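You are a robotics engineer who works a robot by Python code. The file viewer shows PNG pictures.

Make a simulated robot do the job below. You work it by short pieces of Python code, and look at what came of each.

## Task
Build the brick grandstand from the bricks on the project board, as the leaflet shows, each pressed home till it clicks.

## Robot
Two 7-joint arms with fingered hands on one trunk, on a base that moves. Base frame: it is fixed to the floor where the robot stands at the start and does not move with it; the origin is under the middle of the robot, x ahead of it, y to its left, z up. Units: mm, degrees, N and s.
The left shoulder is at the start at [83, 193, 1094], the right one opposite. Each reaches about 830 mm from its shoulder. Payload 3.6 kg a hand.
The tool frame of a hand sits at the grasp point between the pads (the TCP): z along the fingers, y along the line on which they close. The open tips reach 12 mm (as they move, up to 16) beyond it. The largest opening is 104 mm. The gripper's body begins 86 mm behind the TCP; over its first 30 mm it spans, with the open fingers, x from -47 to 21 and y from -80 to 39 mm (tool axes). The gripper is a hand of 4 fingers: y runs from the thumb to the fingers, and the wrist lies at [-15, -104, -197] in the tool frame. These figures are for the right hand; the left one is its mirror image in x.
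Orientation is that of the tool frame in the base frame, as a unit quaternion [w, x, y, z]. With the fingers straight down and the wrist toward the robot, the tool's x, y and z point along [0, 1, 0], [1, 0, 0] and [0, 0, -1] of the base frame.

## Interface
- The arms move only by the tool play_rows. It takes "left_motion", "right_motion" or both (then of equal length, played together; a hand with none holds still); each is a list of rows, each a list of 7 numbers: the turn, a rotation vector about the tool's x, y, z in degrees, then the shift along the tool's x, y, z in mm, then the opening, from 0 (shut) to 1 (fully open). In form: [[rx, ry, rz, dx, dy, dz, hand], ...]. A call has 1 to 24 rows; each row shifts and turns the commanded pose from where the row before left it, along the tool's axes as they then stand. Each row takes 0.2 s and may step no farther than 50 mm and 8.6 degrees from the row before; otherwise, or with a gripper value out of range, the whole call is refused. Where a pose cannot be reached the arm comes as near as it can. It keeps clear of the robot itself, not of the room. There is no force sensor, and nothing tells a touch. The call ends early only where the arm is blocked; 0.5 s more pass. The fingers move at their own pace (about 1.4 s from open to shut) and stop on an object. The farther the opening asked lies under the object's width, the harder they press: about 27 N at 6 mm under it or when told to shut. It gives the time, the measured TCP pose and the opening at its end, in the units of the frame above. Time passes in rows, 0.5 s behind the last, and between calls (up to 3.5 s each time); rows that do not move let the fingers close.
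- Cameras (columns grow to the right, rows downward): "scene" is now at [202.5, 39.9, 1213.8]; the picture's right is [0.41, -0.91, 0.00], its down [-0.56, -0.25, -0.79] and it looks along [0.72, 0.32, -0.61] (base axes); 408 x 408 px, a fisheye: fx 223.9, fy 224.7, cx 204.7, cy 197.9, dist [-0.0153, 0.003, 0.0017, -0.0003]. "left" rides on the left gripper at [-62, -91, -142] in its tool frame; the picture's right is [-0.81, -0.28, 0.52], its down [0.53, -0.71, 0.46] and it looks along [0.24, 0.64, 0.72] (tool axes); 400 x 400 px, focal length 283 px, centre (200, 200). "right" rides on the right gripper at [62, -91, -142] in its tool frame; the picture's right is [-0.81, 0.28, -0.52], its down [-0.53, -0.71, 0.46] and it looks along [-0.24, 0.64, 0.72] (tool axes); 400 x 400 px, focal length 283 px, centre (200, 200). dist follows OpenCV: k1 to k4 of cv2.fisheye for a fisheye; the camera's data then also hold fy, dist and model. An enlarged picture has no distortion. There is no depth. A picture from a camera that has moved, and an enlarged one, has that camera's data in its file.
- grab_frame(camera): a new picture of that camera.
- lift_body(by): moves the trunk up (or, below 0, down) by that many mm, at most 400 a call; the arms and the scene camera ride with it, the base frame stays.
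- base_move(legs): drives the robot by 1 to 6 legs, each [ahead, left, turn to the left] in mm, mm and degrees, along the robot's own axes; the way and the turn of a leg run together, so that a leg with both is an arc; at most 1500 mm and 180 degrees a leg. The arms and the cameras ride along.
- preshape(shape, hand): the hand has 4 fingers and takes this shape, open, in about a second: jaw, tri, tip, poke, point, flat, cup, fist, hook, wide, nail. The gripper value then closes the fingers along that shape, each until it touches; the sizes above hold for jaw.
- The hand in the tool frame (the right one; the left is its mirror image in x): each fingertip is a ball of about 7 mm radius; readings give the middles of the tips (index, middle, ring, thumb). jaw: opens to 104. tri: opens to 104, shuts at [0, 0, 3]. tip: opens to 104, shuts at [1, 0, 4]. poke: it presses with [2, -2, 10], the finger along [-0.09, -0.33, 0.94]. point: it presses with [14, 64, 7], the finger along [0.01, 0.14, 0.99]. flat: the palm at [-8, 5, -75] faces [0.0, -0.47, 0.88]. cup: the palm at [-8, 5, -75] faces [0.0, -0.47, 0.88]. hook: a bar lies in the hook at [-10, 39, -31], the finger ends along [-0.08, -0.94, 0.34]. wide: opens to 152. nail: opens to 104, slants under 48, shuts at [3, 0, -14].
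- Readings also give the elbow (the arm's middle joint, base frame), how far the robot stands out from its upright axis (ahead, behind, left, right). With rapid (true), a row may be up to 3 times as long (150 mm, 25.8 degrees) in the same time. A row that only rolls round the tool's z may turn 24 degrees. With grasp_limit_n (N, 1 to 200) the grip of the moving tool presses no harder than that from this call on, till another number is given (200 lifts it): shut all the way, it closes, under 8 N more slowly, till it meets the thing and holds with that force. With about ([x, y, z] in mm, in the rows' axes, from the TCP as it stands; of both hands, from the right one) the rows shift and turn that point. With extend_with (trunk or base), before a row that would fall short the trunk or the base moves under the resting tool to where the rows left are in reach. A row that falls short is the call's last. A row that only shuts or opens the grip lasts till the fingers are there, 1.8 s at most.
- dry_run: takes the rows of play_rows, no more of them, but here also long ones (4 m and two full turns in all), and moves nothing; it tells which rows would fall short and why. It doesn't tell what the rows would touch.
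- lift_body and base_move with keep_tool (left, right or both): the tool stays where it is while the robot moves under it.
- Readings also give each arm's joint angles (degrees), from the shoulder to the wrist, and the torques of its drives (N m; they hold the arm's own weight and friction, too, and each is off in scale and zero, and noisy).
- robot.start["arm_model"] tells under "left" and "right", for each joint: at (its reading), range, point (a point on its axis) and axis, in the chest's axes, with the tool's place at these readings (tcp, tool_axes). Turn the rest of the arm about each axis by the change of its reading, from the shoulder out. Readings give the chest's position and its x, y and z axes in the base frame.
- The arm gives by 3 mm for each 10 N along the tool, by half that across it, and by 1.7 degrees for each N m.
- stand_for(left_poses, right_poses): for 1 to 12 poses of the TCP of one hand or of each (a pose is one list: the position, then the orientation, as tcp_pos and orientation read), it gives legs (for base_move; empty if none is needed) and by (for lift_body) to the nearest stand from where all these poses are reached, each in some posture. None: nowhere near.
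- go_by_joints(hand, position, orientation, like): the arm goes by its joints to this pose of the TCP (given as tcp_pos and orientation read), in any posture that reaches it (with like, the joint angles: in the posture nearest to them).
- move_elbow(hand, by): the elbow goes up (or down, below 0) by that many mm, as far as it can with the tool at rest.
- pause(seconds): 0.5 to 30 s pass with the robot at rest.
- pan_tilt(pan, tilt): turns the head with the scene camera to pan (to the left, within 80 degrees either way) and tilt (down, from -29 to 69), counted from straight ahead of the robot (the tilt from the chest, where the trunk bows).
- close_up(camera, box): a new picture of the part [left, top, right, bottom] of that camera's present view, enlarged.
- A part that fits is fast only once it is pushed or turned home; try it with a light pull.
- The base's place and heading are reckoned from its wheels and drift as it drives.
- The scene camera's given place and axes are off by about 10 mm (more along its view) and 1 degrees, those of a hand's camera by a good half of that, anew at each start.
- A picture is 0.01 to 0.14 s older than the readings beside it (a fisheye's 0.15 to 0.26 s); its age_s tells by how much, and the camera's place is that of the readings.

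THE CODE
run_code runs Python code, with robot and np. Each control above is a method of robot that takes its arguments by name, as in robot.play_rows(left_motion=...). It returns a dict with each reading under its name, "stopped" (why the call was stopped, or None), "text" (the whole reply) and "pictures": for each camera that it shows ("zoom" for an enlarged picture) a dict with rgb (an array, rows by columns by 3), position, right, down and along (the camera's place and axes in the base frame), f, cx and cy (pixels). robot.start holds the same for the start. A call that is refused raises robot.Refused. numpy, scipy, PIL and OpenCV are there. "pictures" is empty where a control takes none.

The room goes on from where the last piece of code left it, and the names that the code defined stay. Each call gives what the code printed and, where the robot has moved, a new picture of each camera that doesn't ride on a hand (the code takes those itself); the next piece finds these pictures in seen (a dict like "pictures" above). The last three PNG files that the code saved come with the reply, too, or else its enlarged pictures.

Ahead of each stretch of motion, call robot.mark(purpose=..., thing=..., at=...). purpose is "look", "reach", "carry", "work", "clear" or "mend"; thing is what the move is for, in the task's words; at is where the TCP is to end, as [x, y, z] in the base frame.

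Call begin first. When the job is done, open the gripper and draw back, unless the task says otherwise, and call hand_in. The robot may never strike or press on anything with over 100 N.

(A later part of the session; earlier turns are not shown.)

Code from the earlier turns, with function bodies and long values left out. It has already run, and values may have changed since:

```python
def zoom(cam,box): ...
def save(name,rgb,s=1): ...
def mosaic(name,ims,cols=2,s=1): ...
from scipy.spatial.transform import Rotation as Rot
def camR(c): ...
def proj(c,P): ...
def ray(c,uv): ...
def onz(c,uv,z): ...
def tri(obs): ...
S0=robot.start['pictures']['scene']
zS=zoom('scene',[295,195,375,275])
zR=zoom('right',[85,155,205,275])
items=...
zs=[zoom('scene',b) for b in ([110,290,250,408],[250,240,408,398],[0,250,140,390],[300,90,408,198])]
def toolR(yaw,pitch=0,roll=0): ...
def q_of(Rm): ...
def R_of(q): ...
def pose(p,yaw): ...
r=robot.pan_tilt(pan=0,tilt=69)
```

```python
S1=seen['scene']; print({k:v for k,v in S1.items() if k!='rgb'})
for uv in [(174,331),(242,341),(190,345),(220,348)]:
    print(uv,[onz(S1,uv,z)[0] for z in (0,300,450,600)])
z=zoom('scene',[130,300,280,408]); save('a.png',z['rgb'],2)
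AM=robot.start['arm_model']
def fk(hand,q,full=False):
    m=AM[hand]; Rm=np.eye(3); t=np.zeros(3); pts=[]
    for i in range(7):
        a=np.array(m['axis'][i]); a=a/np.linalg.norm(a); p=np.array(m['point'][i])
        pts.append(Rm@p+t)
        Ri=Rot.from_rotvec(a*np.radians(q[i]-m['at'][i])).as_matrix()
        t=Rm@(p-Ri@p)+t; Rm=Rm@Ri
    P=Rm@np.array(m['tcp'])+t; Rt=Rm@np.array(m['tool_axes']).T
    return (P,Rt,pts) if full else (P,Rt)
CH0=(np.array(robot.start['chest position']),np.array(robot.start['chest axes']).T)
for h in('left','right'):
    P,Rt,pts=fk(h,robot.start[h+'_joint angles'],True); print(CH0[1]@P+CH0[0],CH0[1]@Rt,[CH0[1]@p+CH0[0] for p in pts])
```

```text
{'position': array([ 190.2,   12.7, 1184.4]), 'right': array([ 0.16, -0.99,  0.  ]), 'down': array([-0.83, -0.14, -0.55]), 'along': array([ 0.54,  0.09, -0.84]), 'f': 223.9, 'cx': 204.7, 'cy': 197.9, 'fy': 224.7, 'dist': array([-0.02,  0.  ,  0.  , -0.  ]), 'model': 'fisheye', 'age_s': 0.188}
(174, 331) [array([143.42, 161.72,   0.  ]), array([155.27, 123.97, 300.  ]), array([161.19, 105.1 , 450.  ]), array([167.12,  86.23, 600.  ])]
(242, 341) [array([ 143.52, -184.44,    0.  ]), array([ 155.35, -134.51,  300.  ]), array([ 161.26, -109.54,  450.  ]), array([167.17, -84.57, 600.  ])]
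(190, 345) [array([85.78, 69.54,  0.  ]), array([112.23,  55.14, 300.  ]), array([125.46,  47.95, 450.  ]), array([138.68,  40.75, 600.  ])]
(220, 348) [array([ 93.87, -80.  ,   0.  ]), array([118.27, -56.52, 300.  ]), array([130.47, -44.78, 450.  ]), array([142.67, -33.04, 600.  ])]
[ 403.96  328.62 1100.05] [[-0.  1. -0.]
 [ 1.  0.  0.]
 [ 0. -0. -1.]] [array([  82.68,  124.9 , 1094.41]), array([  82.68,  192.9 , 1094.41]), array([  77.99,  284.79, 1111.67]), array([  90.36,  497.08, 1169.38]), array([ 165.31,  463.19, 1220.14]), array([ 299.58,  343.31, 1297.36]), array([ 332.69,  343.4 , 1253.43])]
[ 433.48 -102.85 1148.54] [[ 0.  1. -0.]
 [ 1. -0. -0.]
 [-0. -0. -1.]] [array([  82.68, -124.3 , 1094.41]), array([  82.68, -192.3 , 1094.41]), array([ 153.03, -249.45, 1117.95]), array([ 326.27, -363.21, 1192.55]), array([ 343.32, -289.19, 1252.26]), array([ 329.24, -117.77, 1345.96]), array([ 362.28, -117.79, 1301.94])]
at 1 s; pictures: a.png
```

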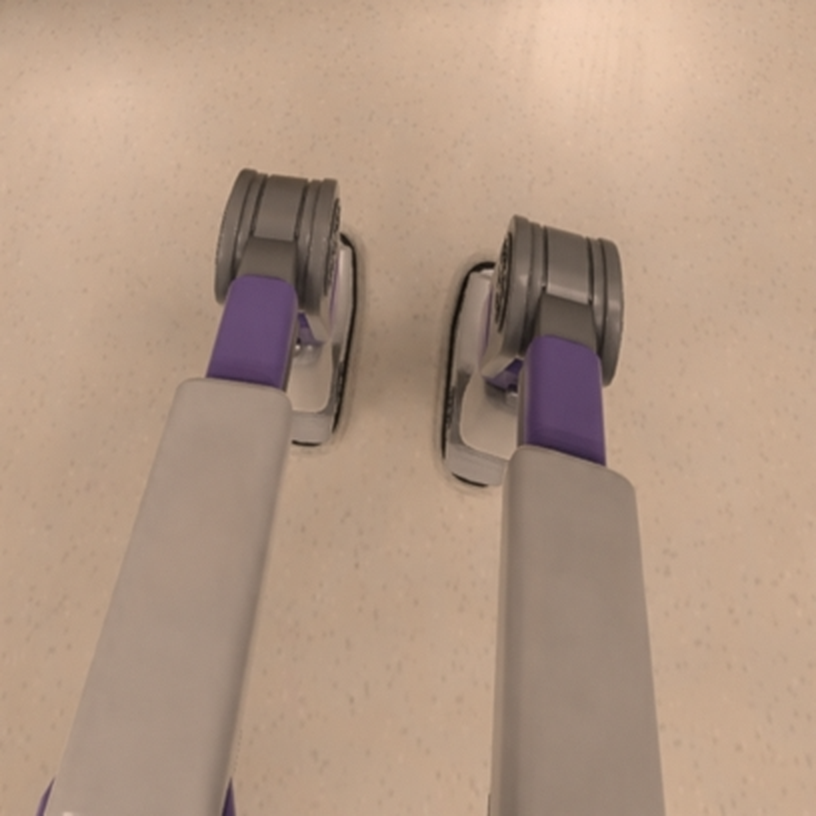

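```python
src=r'''
import numpy as np, cv2
from scipy.spatial.transform import Rotation as Rot
from scipy.optimize import least_squares, minimize
from scipy.ndimage import map_coordinates, gaussian_filter
DIM=dict(P=16.0,ro=4.7,ri=3.0,hs=4.5,hb=19.2,hp=6.4,hg=6.4,gap=0.1)
def T_of(R=None,t=None):
    T=np.eye(4)
    if R is not None: T[:3,:3]=R
    if t is not None: T[:3,3]=t
    return T
def Txy(x,y,z,yaw): return T_of(Rot.from_euler('z',yaw,degrees=True).as_matrix(),[x,y,z])
def T6(p): return T_of(Rot.from_rotvec(np.radians(p[3:6])).as_matrix(),p[:3])
def p6(T): return np.r_[T[:3,3],np.degrees(Rot.from_matrix(T[:3,:3]).as_rotvec())]
def xf(T,P): return np.asarray(P)@T[:3,:3].T+T[:3,3]
def yaw_of(T): return np.degrees(np.arctan2(T[1,0],T[0,0]))
inv=np.linalg.inv
# kind: (nx,ny,heightkey,round)
KIND={'b26':(6,2,'hb',0),'b24':(4,2,'hb',0),'b22':(2,2,'hb',0),'p210':(10,2,'hp',0),'base':(8,10,'hg',0),'rb':(2,2,'hb',1),'rp':(2,2,'hp',1)}
def studs(kind,D=DIM):
    nx,ny,hk,rd=KIND[kind]
    return np.array([[(i-(nx-1)/2)*D['P'],(j-(ny-1)/2)*D['P']] for i in range(nx) for j in range(ny)])
def occl(kind,P,C,D=DIM,e=0.25):
    "P (n,3), C (3,) in piece frame -> hidden mask"
    nx,ny,hk,rd=KIND[kind]; h=D[hk]; d=C-P; hid=np.zeros(len(P),bool)
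    d=np.where(np.abs(d)<1e-9,1e-9,d)
    def cyl(cs,r,z0,z1):
        px=P[:,None,0]-cs[None,:,0]; py=P[:,None,1]-cs[None,:,1]
        a=(d[:,0]**2+d[:,1]**2)[:,None]; b=px*d[:,0:1]+py*d[:,1:2]; c=px**2+py**2-r*r
        disc=b*b-a*c; ok=disc>0; s=np.sqrt(np.maximum(disc,0))
        t0=(-b-s)/a; t1=(-b+s)/a
        za=((z0-P[:,2])/d[:,2])[:,None]; zb=((z1-P[:,2])/d[:,2])[:,None]
        lo=np.maximum(np.maximum(t0,np.minimum(za,zb)),0); hi=np.minimum(np.minimum(t1,np.maximum(za,zb)),1)
        return (ok&(hi>lo)).any(1)
    if rd: hid|=cyl(np.zeros((1,2)),D['P']-D['gap']-e,e,h-e)
    else:
        lo=np.array([-nx*D['P']/2+e+D['gap'],-ny*D['P']/2+e+D['gap'],e]); hi=np.array([-lo[0],-lo[1],h-e])
        a=(lo-P)/d; b=(hi-P)/d
        hid|=np.minimum(np.maximum(a,b).min(1),1)>np.maximum(np.minimum(a,b).max(1),0)
    hid|=cyl(studs(kind,D),D['ro']-e,h-e,h+D['hs']-e)
    return hid
def edges(kind,C,D=DIM,ns=14,step=2.0):
    "points, tangents, class (0 top edge,1 vertical,2 bottom,3 stud outer top,4 stud inner,5 stud foot)"
    nx,ny,hk,rd=KIND[kind]; h=D[hk]; Ps=[];Ts=[];Ks=[]
    def add(p,t,k): Ps.append(p);Ts.append(np.broadcast_to(t,p.shape));Ks.append(np.full(len(p),k))
    def line(a,b,k,n):
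        a=np.array(a,float);b=np.array(b,float); s=(np.arange(n)+.5)/n
        add(a+(b-a)*s[:,None],(b-a)/np.linalg.norm(b-a),k)
    def circ(c,r,z,n,k):
        th=(np.arange(n)+.5)/n*2*np.pi
        add(np.c_[c[0]+r*np.cos(th),c[1]+r*np.sin(th),np.full(n,z)],np.c_[-np.sin(th),np.cos(th),np.zeros(n)],k)
    nv=8 if hk=='hb' else 2
    if rd:
        r=D['P']-D['gap']; circ((0,0),r,h,56,0); circ((0,0),r,0,56,2)
        a=np.arctan2(C[1],C[0]); b=np.arccos(min(1,r/np.hypot(C[0],C[1])))
        for s in(-1,1):
            x,y=r*np.cos(a+s*b),r*np.sin(a+s*b); line((x,y,0),(x,y,h),1,nv)
    else:
        X=nx*D['P']/2-D['gap'];Y=ny*D['P']/2-D['gap']; cs=[(X,Y),(-X,Y),(-X,-Y),(X,-Y)]
        for i in range(4):
            a,b=cs[i],cs[(i+1)%4]; n=int((nx if i%2==0 else ny)*16/step)
            line((*a,h),(*b,h),0,n); line((*a,0),(*b,0),2,n); line((*a,0),(*a,h),1,nv)
    for c in studs(kind,D):
        circ(c,D['ro'],h+D['hs'],ns,3); circ(c,D['ri'],h+D['hs'],ns,4); circ(c,D['ro'],h,ns,5)
    return np.vstack(Ps),np.vstack(Ts),np.concatenate(Ks)
def vis_edges(c,kind,T,others=(),D=DIM,classes=None,mask=None,ret_idx=False):
    Cl=xf(inv(T),c['position']); P,Tn,K=edges(kind,Cl,D)
    ok=~occl(kind,P,Cl,D)
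    W=xf(T,P)
    for k2,T2 in others:
        Ti=inv(T2); idx=np.where(ok)[0]
        if len(idx): ok[idx[occl(k2,xf(Ti,W[idx]),xf(Ti,c['position']),D,e=-0.3)]]=False
    uv=proj(c,W); H,Wd=c['rgb'].shape[:2]
    ok&=(uv[:,0]>3)&(uv[:,0]<Wd-4)&(uv[:,1]>3)&(uv[:,1]<H-4)&(((W-c['position'])@c['along'])>20)
    if classes is not None: ok&=np.isin(K,classes)
    if mask is None: mask=c.get('mask')
    if mask is not None:
        idx=np.where(ok)[0]; ok[idx[mask[uv[idx,1].astype(int),uv[idx,0].astype(int)]]]=False
    if ret_idx: return ok
    return P[ok],Tn[ok],K[ok]
def grads(c,sig):
    key=('g',round(sig,2))
    if key not in c:
        im=np.sqrt(np.asarray(c['rgb'],np.float32)+4)*16
        im=cv2.GaussianBlur(im,(0,0),sig)
        c[key]=(cv2.Sobel(im,cv2.CV_32F,1,0,ksize=3)/8*sig,cv2.Sobel(im,cv2.CV_32F,0,1,ksize=3)/8*sig)
    return c[key]
def samp(im,uv):
    sh=uv.shape[:-1]; u=uv.reshape(-1,2)-0.5
    x=np.clip(u[:,0],0,im.shape[1]-1.001); y=np.clip(u[:,1],0,im.shape[0]-1.001)
    x0=x.astype(int);y0=y.astype(int);fx=(x-x0)[:,None];fy=(y-y0)[:,None]
    v=(im[y0,x0]*(1-fx)+im[y0,x0+1]*fx)*(1-fy)+(im[y0+1,x0]*(1-fx)+im[y0+1,x0+1]*fx)*fy
    return v.reshape(*sh,-1)
def uvn(c,W,Tw):
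    uv=proj(c,W); t=proj(c,W+Tw*0.2)-uv; t/=np.linalg.norm(t,axis=1)[:,None]+1e-9
    return uv,np.c_[-t[:,1],t[:,0]]
def gresp(c,uv,n,sig):
    gx,gy=grads(c,sig); a=samp(gx,uv); b=samp(gy,uv)
    gn=np.linalg.norm(a*n[...,0:1]+b*n[...,1:2],axis=-1); gt=np.linalg.norm(a*n[...,1:2]-b*n[...,0:1],axis=-1)
    return gn,gt
def score(c,P,Tn,T,sig):
    uv,n=uvn(c,xf(T,P),Tn@T[:3,:3].T); gn,gt=gresp(c,uv,n,sig)
    return np.mean((gn-gt)/(np.hypot(gn,gt)+6)) if len(P) else 0
def pxmm(c,T): return c['f']/max(30,(T[:3,3]-c['position'])@c['along'])
def match(c,P,Tn,T,rng,sig):
    uv,n=uvn(c,xf(T,P),Tn@T[:3,:3].T); s=np.arange(-rng,rng+.01,0.25)
    gn,gt=gresp(c,uv[:,None]+n[:,None]*s[None,:,None],n[:,None],sig)
    g=gn*(gn>1.3*gt); pk=np.zeros_like(g,bool); pk[:,1:-1]=(gn[:,1:-1]>=gn[:,:-2])&(gn[:,1:-1]>gn[:,2:])
    w=g*pk*np.exp(-0.5*(s/(0.7*rng))**2); j=w.argmax(1); i=np.arange(len(P))
    st=g[i,j]*pk[i,j]; ok=st>2.0
    return ok,uv+n*s[j][:,None],n,np.minimum(st/12,1)**0.5
def draw(c,objs,s=2,others=(),D=DIM,col=(0,255,255)):
    im=cv2.resize(np.ascontiguousarray(np.asarray(c['rgb'],np.uint8)),None,fx=s,fy=s,interpolation=cv2.INTER_CUBIC)
    for i,(k,T) in enumerate(objs):
        P,_,K=vis_edges(c,k,T,[o for j,o in enumerate(objs) if j!=i]+list(others),D,classes=(0,1,2,3,4))
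        for u in proj(c,xf(T,P))*s if len(P) else []: cv2.circle(im,(int(u[0]*16-8),int(u[1]*16-8)),14,col,-1,cv2.LINE_AA,4)
    return im
def coarse(cs,kind,T,rx=12,ryaw=12,others=(),sx=1.5,syaw=3,classes=(0,1,2,3,4),rz=0):
    "grid search in the piece's plane"
    E=[vis_edges(c,kind,T,others,classes=classes) for c in cs]
    E=[(P[::max(1,len(P)//300)],Tn[::max(1,len(P)//300)]) for P,Tn,K in E]
    g=np.arange(-rx,rx+.01,sx); G=np.array([[x,y,0] for x in g for y in g]); best=(-9,None)
    for z in (np.arange(-rz,rz+.01,sx) if rz else [0]):
      for a in np.arange(-ryaw,ryaw+.01,syaw):
        Ta=T@Txy(0,0,z,a); sc=np.zeros(len(G))
        for c,(P,Tn) in zip(cs,E):
            if not len(P): continue
            sig=round(max(1,0.45*sx*pxmm(c,T)),1); W=xf(Ta,P); uv,n=uvn(c,W,Tn@Ta[:3,:3].T)
            UV=proj(c,(W[None]+(G@T[:3,:3].T)[:,None]).reshape(-1,3)).reshape(len(G),-1,2)
            gn,gt=gresp(c,UV,n[None],sig); sc+=((gn-gt)/(np.hypot(gn,gt)+6)).mean(1)
        j=sc.argmax()
        if sc[j]>best[0]: best=(sc[j],T@Txy(*G[j][:2],z,a))
    return best[1],best[0]/len(cs)
def refine(cs,objs,T,free=(0,1,5),others=(),rngs=(1.2,0.8,0.6,0.6),classes=(0,1,2,3,4),prior=None,D=DIM):
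    "objs: kind or list of (kind,Trel); T is refined in its own frame along the free axes"
    if isinstance(objs,str): objs=[(objs,np.eye(4))]
    free=list(free); T0=T.copy(); x=np.zeros(len(free))
    def mk(x):
        p=np.zeros(6); p[free]=x; return T0@T6(p)
    for rg in rngs:
        T=mk(x); M=[]; tot=0
        for c in cs:
            k=pxmm(c,T); sig=round(max(0.8,0.22*k),1)
            for i,(kind,Tr) in enumerate(objs):
                P,Tn,K=vis_edges(c,kind,T@Tr,[(k2,T@T2) for j,(k2,T2) in enumerate(objs) if j!=i]+list(others),D,classes=classes)
                if not len(P): continue
                ok,q,n,w=match(c,P,Tn,T@Tr,max(1.5,rg*k),sig); tot+=len(P)
                if ok.any(): M.append((c,xf(Tr,P[ok]),q[ok],n[ok],w[ok]*np.where(K[ok]==2,0.5,1),k))
        def f(x):
            Tx=mk(x); r=[((proj(c,xf(Tx,P))-q)*n).sum(1)*w/np.hypot(0.15*k,0.4) for c,P,q,n,w,k in M]
            if prior is not None: r.append(3*x/np.array(prior))
            return np.concatenate(r)
        s=least_squares(f,x,loss='soft_l1',f_scale=1.0); x=s.x
    n=sum(len(m[1]) for m in M)
    cov=np.linalg.pinv(s.jac.T@s.jac)*9
    return mk(x),dict(n=n,tot=tot,rms=round(float(np.sqrt(np.mean(s.fun**2))),2),d=x.round(2),sd=np.sqrt(np.diag(cov)).round(2),M=M)
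'''
open('/workdir/fit.py','w').write(src); exec(src)
Tb=Txy(622.74,-110.93,865.5-6.4,7.34)
TbR,inf=refine([zR],'base',Tb,free=range(6)); print(p6(TbR),{k:v for k,v in inf.items() if k!='M'})
Tb2=Txy(612.79,-113.64,875.22-6.4,7.19)
TbS,inf=refine([zS],'base',Tb2,free=range(6)); print(p6(TbS),{k:v for k,v in inf.items() if k!='M'})
mosaic('a.png',[draw(zR,[('base',TbR)]),draw(zS,[('base',TbS)])])
```

```text
[ 621.32 -110.91  861.33    0.06    0.06    7.33] {'n': 2491, 'tot': 2678, 'rms': 0.77, 'd': array([-1.41,  0.2 ,  2.23,  0.06,  0.06, -0.01]), 'sd': array([0.17, 0.07, 0.26, 0.09, 0.08, 0.04])}
[ 613.1  -114.05  868.8    -0.35   -0.84    7.27] {'n': 2396, 'tot': 2636, 'rms': 1.32, 'd': array([ 0.26, -0.44, -0.02, -0.41, -0.82,  0.08]), 'sd': array([0.35, 0.19, 0.3 , 0.08, 0.08, 0.06])}
at 1 s; pictures: a.png
```

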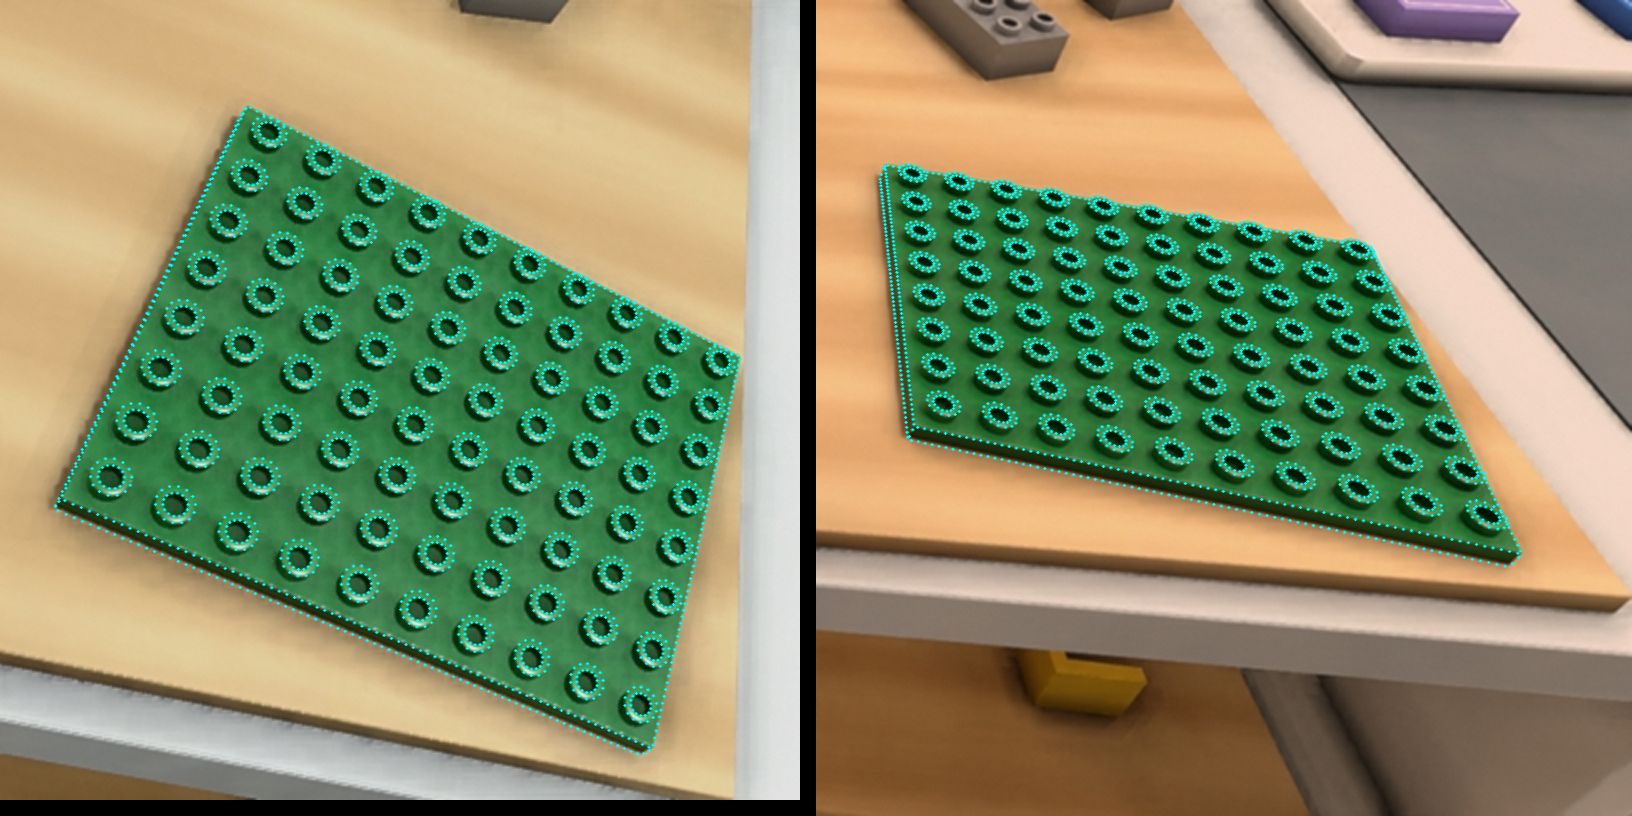

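```python
def frame(cam): return robot.grab_frame(camera=cam)['pictures'][cam]
def zoomat(cam,c,P,rad):
    P=np.asarray(P,float); d=P-c['position']; a=np.cross(d,c['down']); a/=np.linalg.norm(a); b=np.cross(d,a); b/=np.linalg.norm(b)
    uv=proj(c,np.array([P+a*rad,P-a*rad,P+b*rad,P-b*rad])); m=proj(c,P)[0]; h=np.abs(uv-m).max()
    N=c['rgb'].shape[0]; h=min(h,N/2); m=np.clip(m,h,N-h)
    return zoom(cam,[int(max(0,round(m[0]-h))),int(max(0,round(m[1]-h))),int(min(N,round(m[0]+h))),int(min(N,round(m[1]+h)))])
cS=frame('scene'); cR=frame('right'); cL=frame('left')
rough={'g26A':('b26',(740,88),100),'g24B':('b24',(641,141),25),'black22':('b22',(508,80),10),'orangeB':('p210',(840,16),105),'tanB':('rp',(725,245),0),'g24C':('b24',(788,-56),20)}
Z={}
for k,(kind,xy,yaw) in rough.items():
    rad={'b26':65,'b24':50,'b22':40,'p210':95,'rp':40,'rb':40}[kind]
    Z[k]=zoomat('scene',cS,[*xy,878],rad)
zb=zoomat('scene',cS,[555,-60,872],35); zb2=zoomat('right',cR,[570,-60,868],35)
mosaic('a.png',[z['rgb'] for z in Z.values()]+[zb['rgb'],zb2['rgb']],4)
```

```text
at 1 s; pictures: a.png
```

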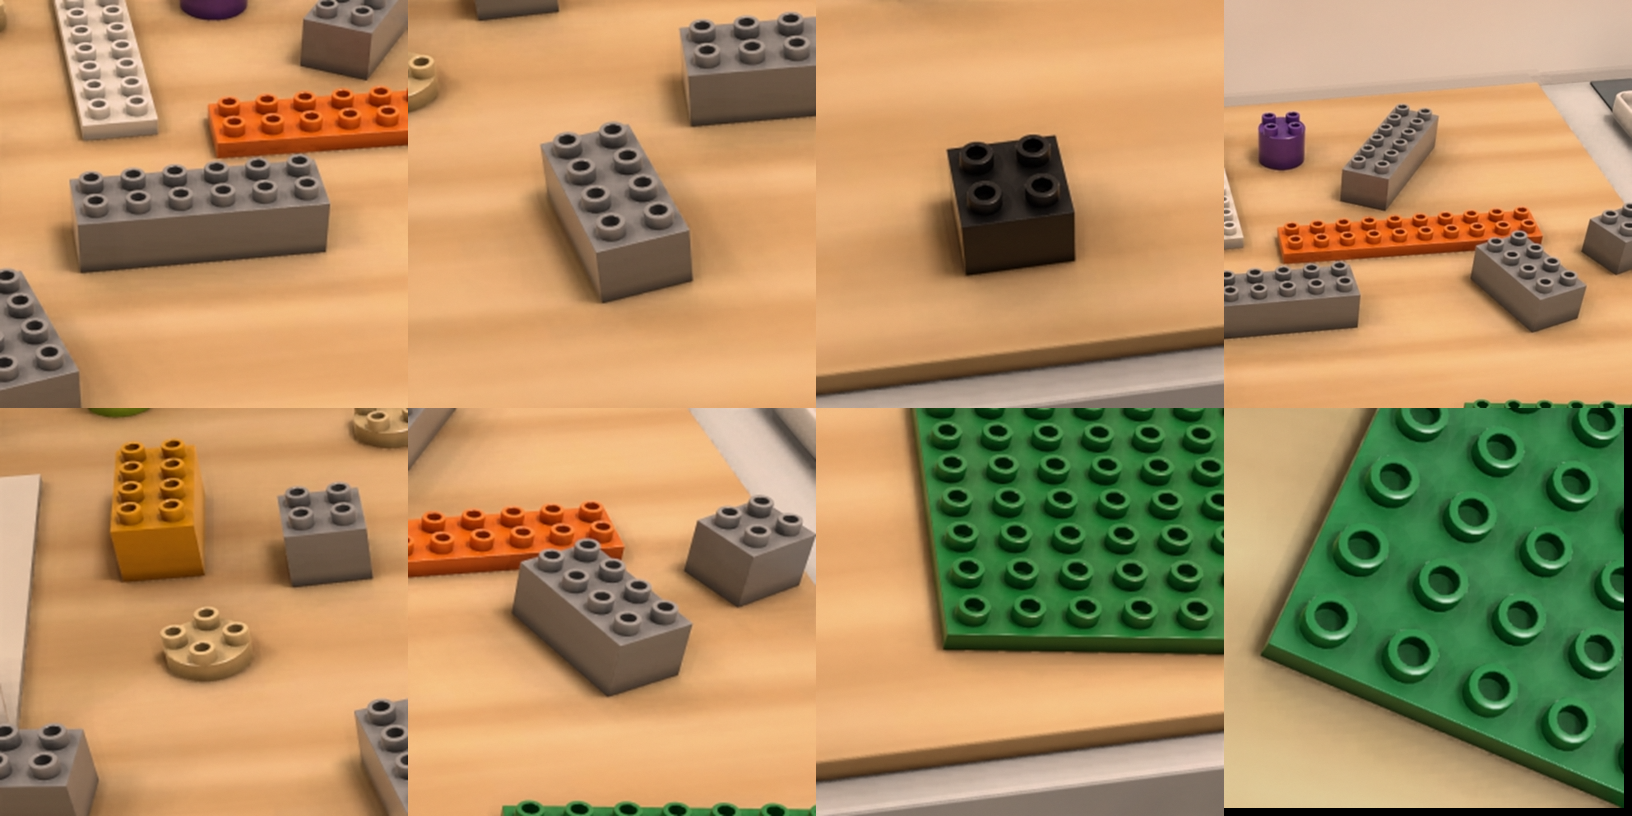

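```python
def fitdims(L_,keys,D0,free=(0,1,2,5),it=4):
    D=dict(D0); Ts=[l[2].copy() for l in L_]; free=list(free); nf=len(free)
    for rg in [1.6,1.2,0.8,0.6,0.6][:it+1]:
        M=[]
        for (c,kind,_),T in zip(L_,Ts):
            Cl=xf(inv(T),c['position']); ok=vis_edges(c,kind,T,(),D,ret_idx=True); P,Tn,K=edges(kind,Cl,D)
            k=pxmm(c,T); o,q,n,w=match(c,P[ok],Tn[ok],T,max(1.5,rg*k),round(max(.8,.22*k),1))
            M.append((c,kind,Cl,np.where(ok)[0][o],q[o],n[o],w[o],k))
        def un(x):
            D2=dict(D); 
            for i,kk in enumerate(keys): D2[kk]=D[kk]+x[i]
            T2=[]
            for j,T in enumerate(Ts):
                p=np.zeros(6); p[free]=x[len(keys)+j*nf:len(keys)+(j+1)*nf]; T2.append(T@T6(p))
            return D2,T2
        def f(x):
            D2,T2=un(x)
            return np.concatenate([((proj(c,xf(T,edges(kind,Cl,D2)[0][idx]))-q)*n).sum(1)*w/np.hypot(.15*k,.4) for (c,kind,Cl,idx,q,n,w,k),T in zip(M,T2)])
        s=least_squares(f,np.zeros(len(keys)+nf*len(Ts)),loss='soft_l1'); D,Ts=un(s.x)
    return {k:round(D[k],2) for k in keys},Ts,np.sqrt(np.mean(s.fun**2)),D
# rough starts from clicked top corners
def from_px(c,kind,a,b,z0):
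    "a,b: pixels of the two end-middles (stud tops mean) along the long axis"
    h=DIM[KIND[kind][2]]+DIM['hs']; A,B=onz(c,[a,b],z0+h); m=(A+B)/2
    return Txy(m[0],m[1],z0,np.degrees(np.arctan2(*(B-A)[1::-1])))
z0=866
TT={'g26A':from_px(Z['g26A'],'b26',(93,191),(303,173),z0),'g24B':from_px(Z['g24B'],'b24',(635-408,216),(590-408,135),z0),
'black22':from_px(Z['black22'],'b22',(1013-816,190),(1004-816,150),z0),'orangeB':from_px(Z['orangeB'],'p210',(1292-1224,233),(1525-1224,217),z0),'tanB':from_px(Z['tanB'],'rp',(187,640-408),(221,620-408),z0)}
ims=[]
for k,T in TT.items():
    kind=rough[k][0]; T,sc_=coarse([Z[k]],kind,T,rx=3,ryaw=4,sx=1,syaw=2,rz=0)
    d,Ts,rms,D=fitdims([(Z[k],kind,T)],[KIND[kind][2],'hs','ro','ri'],DIM); print(k,d,p6(Ts[0]),rms); TT[k]=Ts[0]
    ims.append(draw(Z[k],[(kind,Ts[0])],s=1,D=D))
d,Ts,rms,D=fitdims([(zR,'base',TbR),(zb2,'base',TbR),(zS,'base',TbS)],['hg','hs','ro','ri','gap'],DIM,free=range(6)); print(d,[p6(T) for T in Ts],rms)
ims.append(draw(zb2,[('base',Ts[1])],s=1,D=D))
mosaic('a.png',ims,3,1.3)
```

```text
g26A {'hb': np.float64(18.76), 'hs': np.float64(4.28), 'ro': np.float64(4.62), 'ri': np.float64(2.68)} [735.61  89.08 872.38   0.     0.   -72.03] 0.8378356313941226
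g24B {'hb': np.float64(18.87), 'hs': np.float64(4.25), 'ro': np.float64(4.63), 'ri': np.float64(2.74)} [639.09 141.96 870.88   0.     0.    30.44] 0.8810458126859924
black22 {'hb': np.float64(18.86), 'hs': np.float64(4.27), 'ro': np.float64(4.72), 'ri': np.float64(2.86)} [511.32  84.13 865.9    0.     0.    19.54] 0.8899230395825094
orangeB {'hp': np.float64(5.54), 'hs': np.float64(4.76), 'ro': np.float64(2.94), 'ri': np.float64(2.45)} [833.63  17.67 873.58   0.     0.   -72.9 ] 1.3903926916780591
tanB {'hp': np.float64(6.24), 'hs': np.float64(4.2), 'ro': np.float64(4.59), 'ri': np.float64(2.7)} [709.98 241.5  872.79   0.     0.   -31.05] 0.8188635815805361
{'hg': np.float64(5.84), 'hs': np.float64(4.13), 'ro': np.float64(4.66), 'ri': np.float64(2.77), 'gap': np.float64(0.26)} [array([ 621.06, -110.85,  862.67,    0.07,    0.05,    7.33]), array([ 620.62, -110.67,  863.33,    0.13,    0.21,    7.35]), array([ 612.57, -113.81,  870.18,   -0.31,   -0.93,    7.3 ])] 0.8774988386745326
at 1 s; pictures: a.png
```

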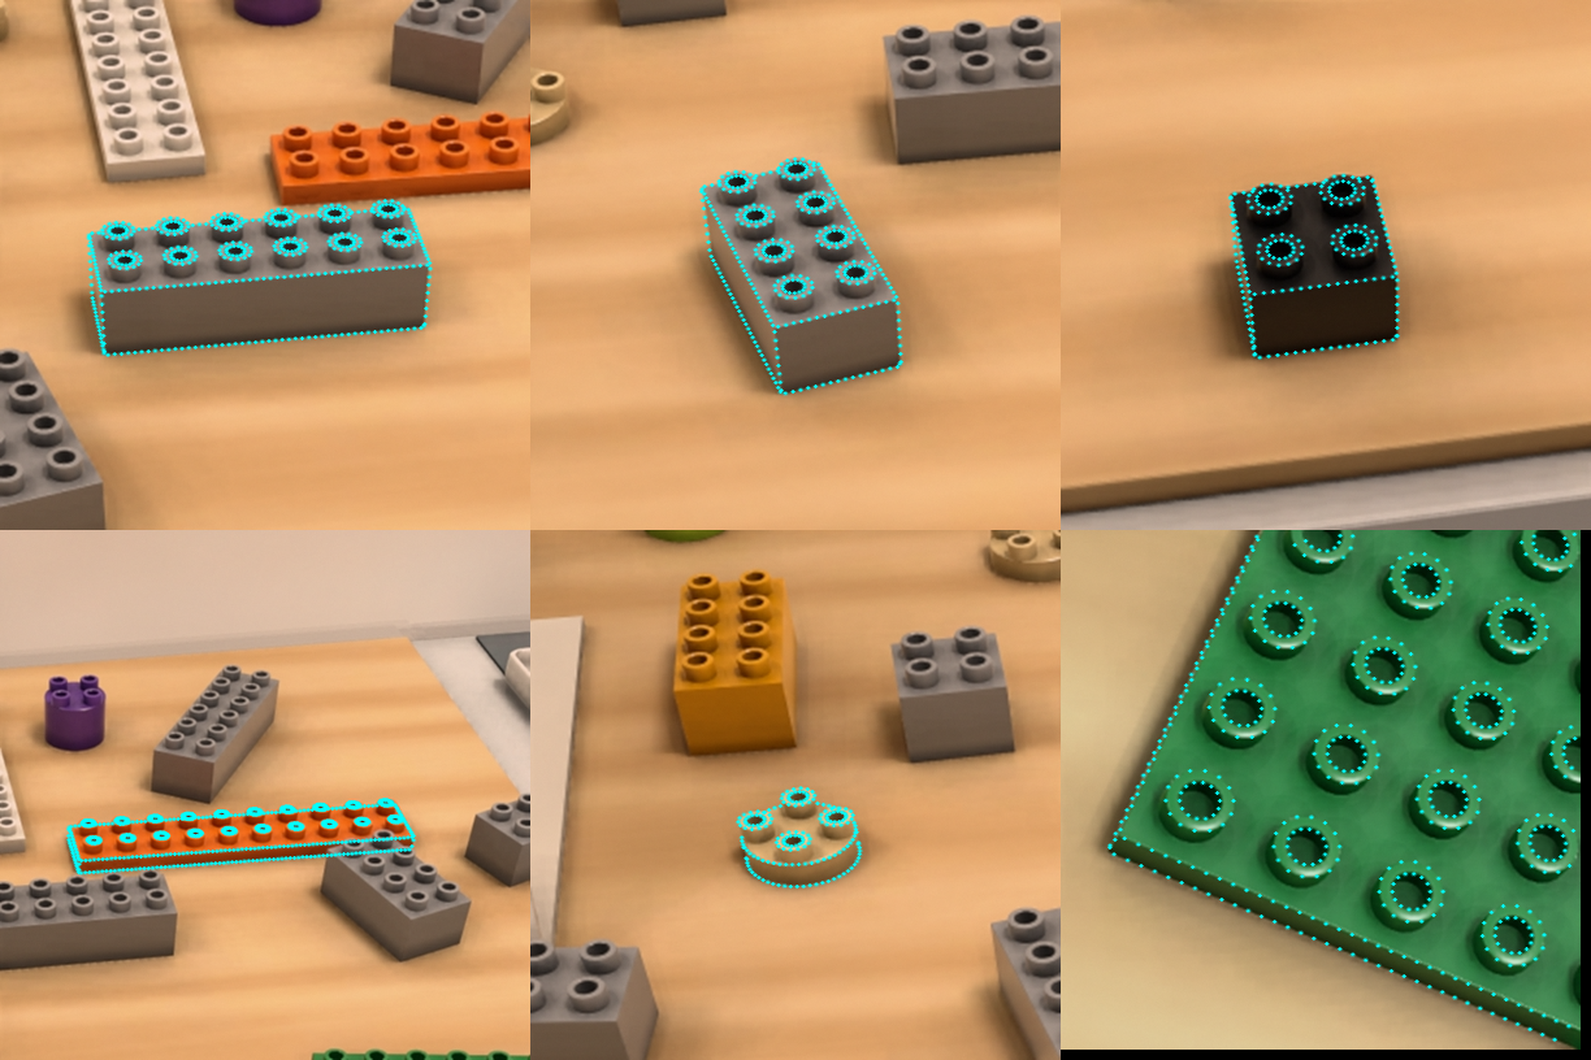

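```python
DIM.update(hs=4.3,ro=4.65,ri=2.78,hg=5.0,gap=0.15)
KD={'orangeA':'p210','red24':'b24','redR':'rb','g22A':'b22','tanA':'rp','g24A':'b24','g24B':'b24','black22':'b22','tanB':'rp','yellow':'b24','lime':'rb','g22B':'b22','tanC':'rp','white':'p210','purple':'rb','g26A':'b26','g26B':'b26','orangeB':'p210','g24C':'b24','g22C':'b22','base':'base'}
RAD={'b26':58,'b24':45,'b22':35,'p210':88,'rp':32,'rb':32,'base':105}
def camT(c): return T_of(camR(c),c['position'])
def setT(c,T):
    c['position']=T[:3,3].copy(); c['right'],c['down'],c['along']=T[:3,0].copy(),T[:3,1].copy(),T[:3,2].copy()
def orth(T):
    T=T.copy(); T[:3,:3]=Rot.from_matrix(T[:3,:3]).as_matrix(); return T
EC={'scene':np.eye(4),'left':np.eye(4),'right':np.eye(4)}
def prep(c,cam):
    c=dict(c)
    if 'raw' not in c: c['raw']=orth(camT(c))
    c['cam']=cam; setT(c,c['raw']@EC[cam]); return c
def frame(cam): return prep(robot.grab_frame(camera=cam)['pictures'][cam],cam)
def zoom(cam,box): return prep(robot.close_up(camera=cam,box=[int(b) for b in box])['pictures']['zoom'],cam)
# first guess of the scene camera's error: make it agree with the right camera on the base plate
zR=prep(zR,'right'); zS=prep(zS,'scene')
TbR,_=refine([zR],'base',TbR@Txy(0,0,1.4,0),free=range(6)); TbS,_=refine([zS],'base',TbS@Txy(0,0,1.4,0),free=range(6))
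EC['scene']=inv(zS['raw'])@TbR@inv(TbS)@zS['raw']; print(p6(EC['scene']),p6(TbR))
z0=TbR[2,3]; S0=prep(S0,'scene'); cS=frame('scene'); cR=frame('right'); cL=frame('left')
W={}; ZS={}; ims=[]
for k,uv in items.items():
    kind=KD[k]; P=onz(S0,uv,z0+DIM[KIND[kind][2]]*0.7)[0]
    c=zoomat('scene',cS,P,RAD[kind]+8); ZS[k]=c
    sym=45 if KIND[kind][0]==2 else 90
    best=max([coarse([c],kind,Txy(P[0],P[1],z0,a),rx=14,ryaw=10,sx=2,syaw=4 if sym==45 else 2.5) for a in np.arange(-sym,sym,22.5)],key=lambda t:t[1])
    T,inf=refine([c],kind,best[0]); W[k]=T; print(k,p6(T)[[0,1,5]],round(best[1],2),inf['n'],inf['tot'],inf['rms'])
    ims.append(draw(c,[(kind,T)],s=1))
W['base']=Txy(*TbR[:3,3],yaw_of(TbR))
mosaic('a.png',ims,5,0.8)
```

```text
[ 5.21 -8.41 10.35 -0.76 -0.47  0.52] [ 621.12 -110.86  863.21    0.09    0.06    7.34]
orangeA [402.91 644.49 -72.41] 0.5 354 397 1.05
red24 [497.77 514.36 -72.91] 0.46 316 368 0.95
redR [384.3  530.22 -21.41] 0.45 157 203 0.94
g22A [396.83 427.69  13.14] 0.52 206 218 0.82
tanA [564.16 401.71 -40.72] 0.45 177 191 0.67
g24A [621.55 284.29 -80.87] 0.41 330 375 0.9
g24B [645.19 139.34  30.14] 0.46 320 385 1.03
black22 [514.34  81.44  19.08] 0.52 195 228 1.18
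tanB [718.97 239.46 -31.82] 0.46 172 187 0.71
yellow [798.43 282.08  16.74] 0.35 326 383 1.02
lime [906.29 336.6   29.68] 0.4 137 203 1.15
g22B [789.04 212.44  19.82] 0.44 187 219 0.94
tanC [896.06 212.46  34.68] 0.37 168 190 0.94
white [891.47 155.3   17.5 ] 0.41 502 845 1.36
purple [928.38 107.51  12.75] 0.42 116 203 1.18
g26A [739.9   86.32 -73.36] 0.41 392 526 1.03
g26B [918.54  34.12 -15.51] 0.35 379 543 1.15
orangeB [834.24  15.53 -74.6 ] 0.41 586 808 1.31
g24C [781.39 -54.69  35.24] 0.51 307 368 0.99
g22C [ 835.05 -110.64  -50.76] 0.51 150 216 0.95
at 1 s; pictures: a.png
```

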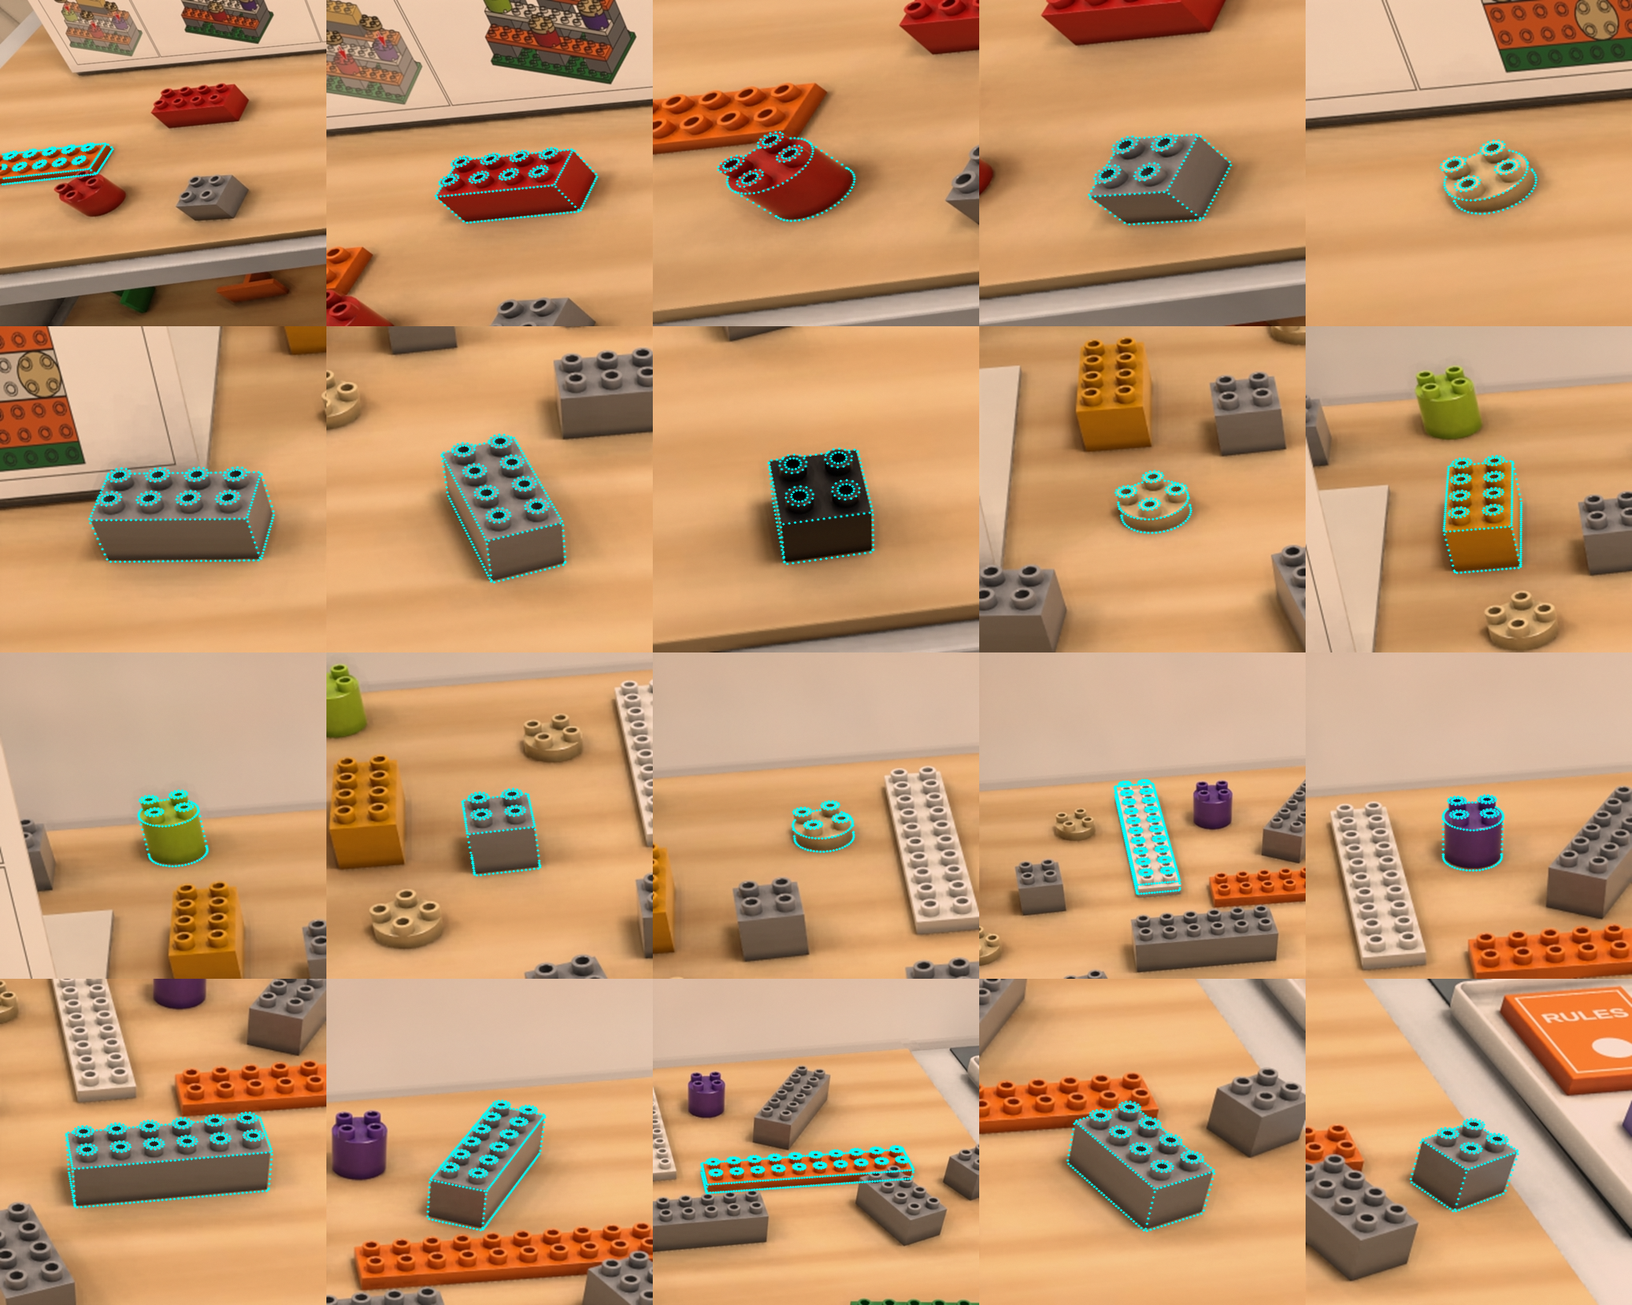

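```python
OBS=[]  # (camera name, raw pose, intrinsics, piece, stand, P, q, n, w)
STAND=0
def addobs(c,name,T,inf,sub=400):
    for (cc,P,q,n,w,k) in inf['M']:
        if cc is not c: continue
        i=np.random.RandomState(0).permutation(len(P))[:sub]
        OBS.append(dict(cam=c['cam'],raw=c['raw'],f=c['f'],cx=c['cx'],cy=c['cy'],name=name,stand=STAND,P=P[i],q=q[i],n=n[i],w=w[i]/np.hypot(.15*k,.4)))
def inview(c,P,m=15):
    u=proj(c,P)[0]; N=c['rgb'].shape[0]; return (P-c['position'])@c['along']>30 and m<u[0]<N-m and m<u[1]<N-m
ims=[]
for k in ZS:
    if k in('orangeA',): continue
    T,inf=refine([ZS[k]],KD[k],W[k],free=(0,1,2,5)); addobs(ZS[k],k,T,inf)
zS=prep(zS,'scene'); T,inf=refine([zS],'base',W['base'],free=range(6)); addobs(zS,'base',T,inf,1500)
T,inf=refine([zR],'base',W['base'],free=range(6)); addobs(zR,'base',T,inf,1500)
for cam,c0,names in (('right',cR,['g22B','tanC','white','purple','g26B','orangeB','g26A','g24B','g24C','g22C']),('left',cL,['yellow','g22B','tanB','tanC','white','purple','g26A','g24A','g24B','tanA'])):
    for k in names:
        c=zoomat(cam,c0,W[k][:3,3]+[0,0,10],RAD[KD[k]]+12)
        T,s_=coarse([c],KD[k],W[k],rx=16,ryaw=3,sx=2,syaw=1.5); T,inf=refine([c],KD[k],T); T2,inf=refine([c],KD[k],T,free=(0,1,2,5))
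        print(cam,k,(p6(T)-p6(W[k]))[[0,1,5]],round(s_,2),inf['rms'],inf['d']); addobs(c,k,T2,inf); ims.append(draw(c,[(KD[k],T2)],s=1))
mosaic('a.png',ims,5,0.8)
```

```text
right g22B [4.7  3.26 0.26] 0.48 0.49 [ 3.42  0.59 -2.73 -0.07]
right tanC [5.61 3.47 0.26] 0.48 0.67 [ 3.64 -0.64 -2.53 -0.06]
right white [-7.83 -1.68  0.03] 0.43 1.27 [ 0.33  0.02 -0.27 -0.  ]
right purple [6.89 2.47 0.98] 0.46 0.79 [ 9.53  0.11 -6.31 -0.  ]
right g26B [ 7.16  2.13 -0.3 ] 0.53 0.59 [ 4.69  2.05 -3.59 -0.06]
right orangeB [6.29 1.62 0.21] 0.57 0.88 [ 0.25  2.02 -1.74 -0.04]
right g26A [4.71 2.37 0.19] 0.5 0.58 [-0.05  1.83 -1.78 -0.01]
right g24B [3.55 2.45 0.13] 0.57 0.61 [ 1.26  0.03 -1.44 -0.01]
right g24C [5.8  1.21 0.17] 0.54 0.62 [ 2.6  -1.96 -3.01  0.05]
right g22C [6.76 0.73 0.2 ] 0.58 0.55 [ 4.61  4.28 -5.11  0.1 ]
left yellow [-0.62 -2.26 -0.65] 0.51 0.62 [ 4.71 -1.19 -3.61  0.11]
left g22B [-0.8  -2.68 -0.37] 0.57 0.55 [ 4.16 -2.02 -3.48  0.07]
left tanB [-1.59 -1.82 -0.46] 0.52 0.64 [ 1.54  0.83 -1.6  -0.08]
left tanC [-0.05 -3.78 -0.3 ] 0.41 0.56 [ 1.35 -1.12 -1.11 -0.01]
left white [-7.07 -6.93 -0.6 ] 0.45 0.91 [ 2.44 -1.35 -1.82  0.02]
left purple [ 0.92 -5.38  0.39] 0.55 0.82 [ 7.48 -3.98 -4.74 -0.03]
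left g26A [-1.7  -3.4  -0.28] 0.5 0.68 [-0.14 -0.17  0.17 -0.  ]
left g24A [-2.14 -0.46 -0.31] 0.58 0.61 [ 0.06  0.75 -0.89  0.01]
left g24B [-2.61 -1.9  -0.5 ] 0.53 0.57 [ 0.9  -1.12 -1.47  0.04]
left tanA [-1.92  0.25 -0.53] 0.49 0.69 [ 0.6   1.64 -2.29  0.  ]
at 1 s; pictures: a.png
```

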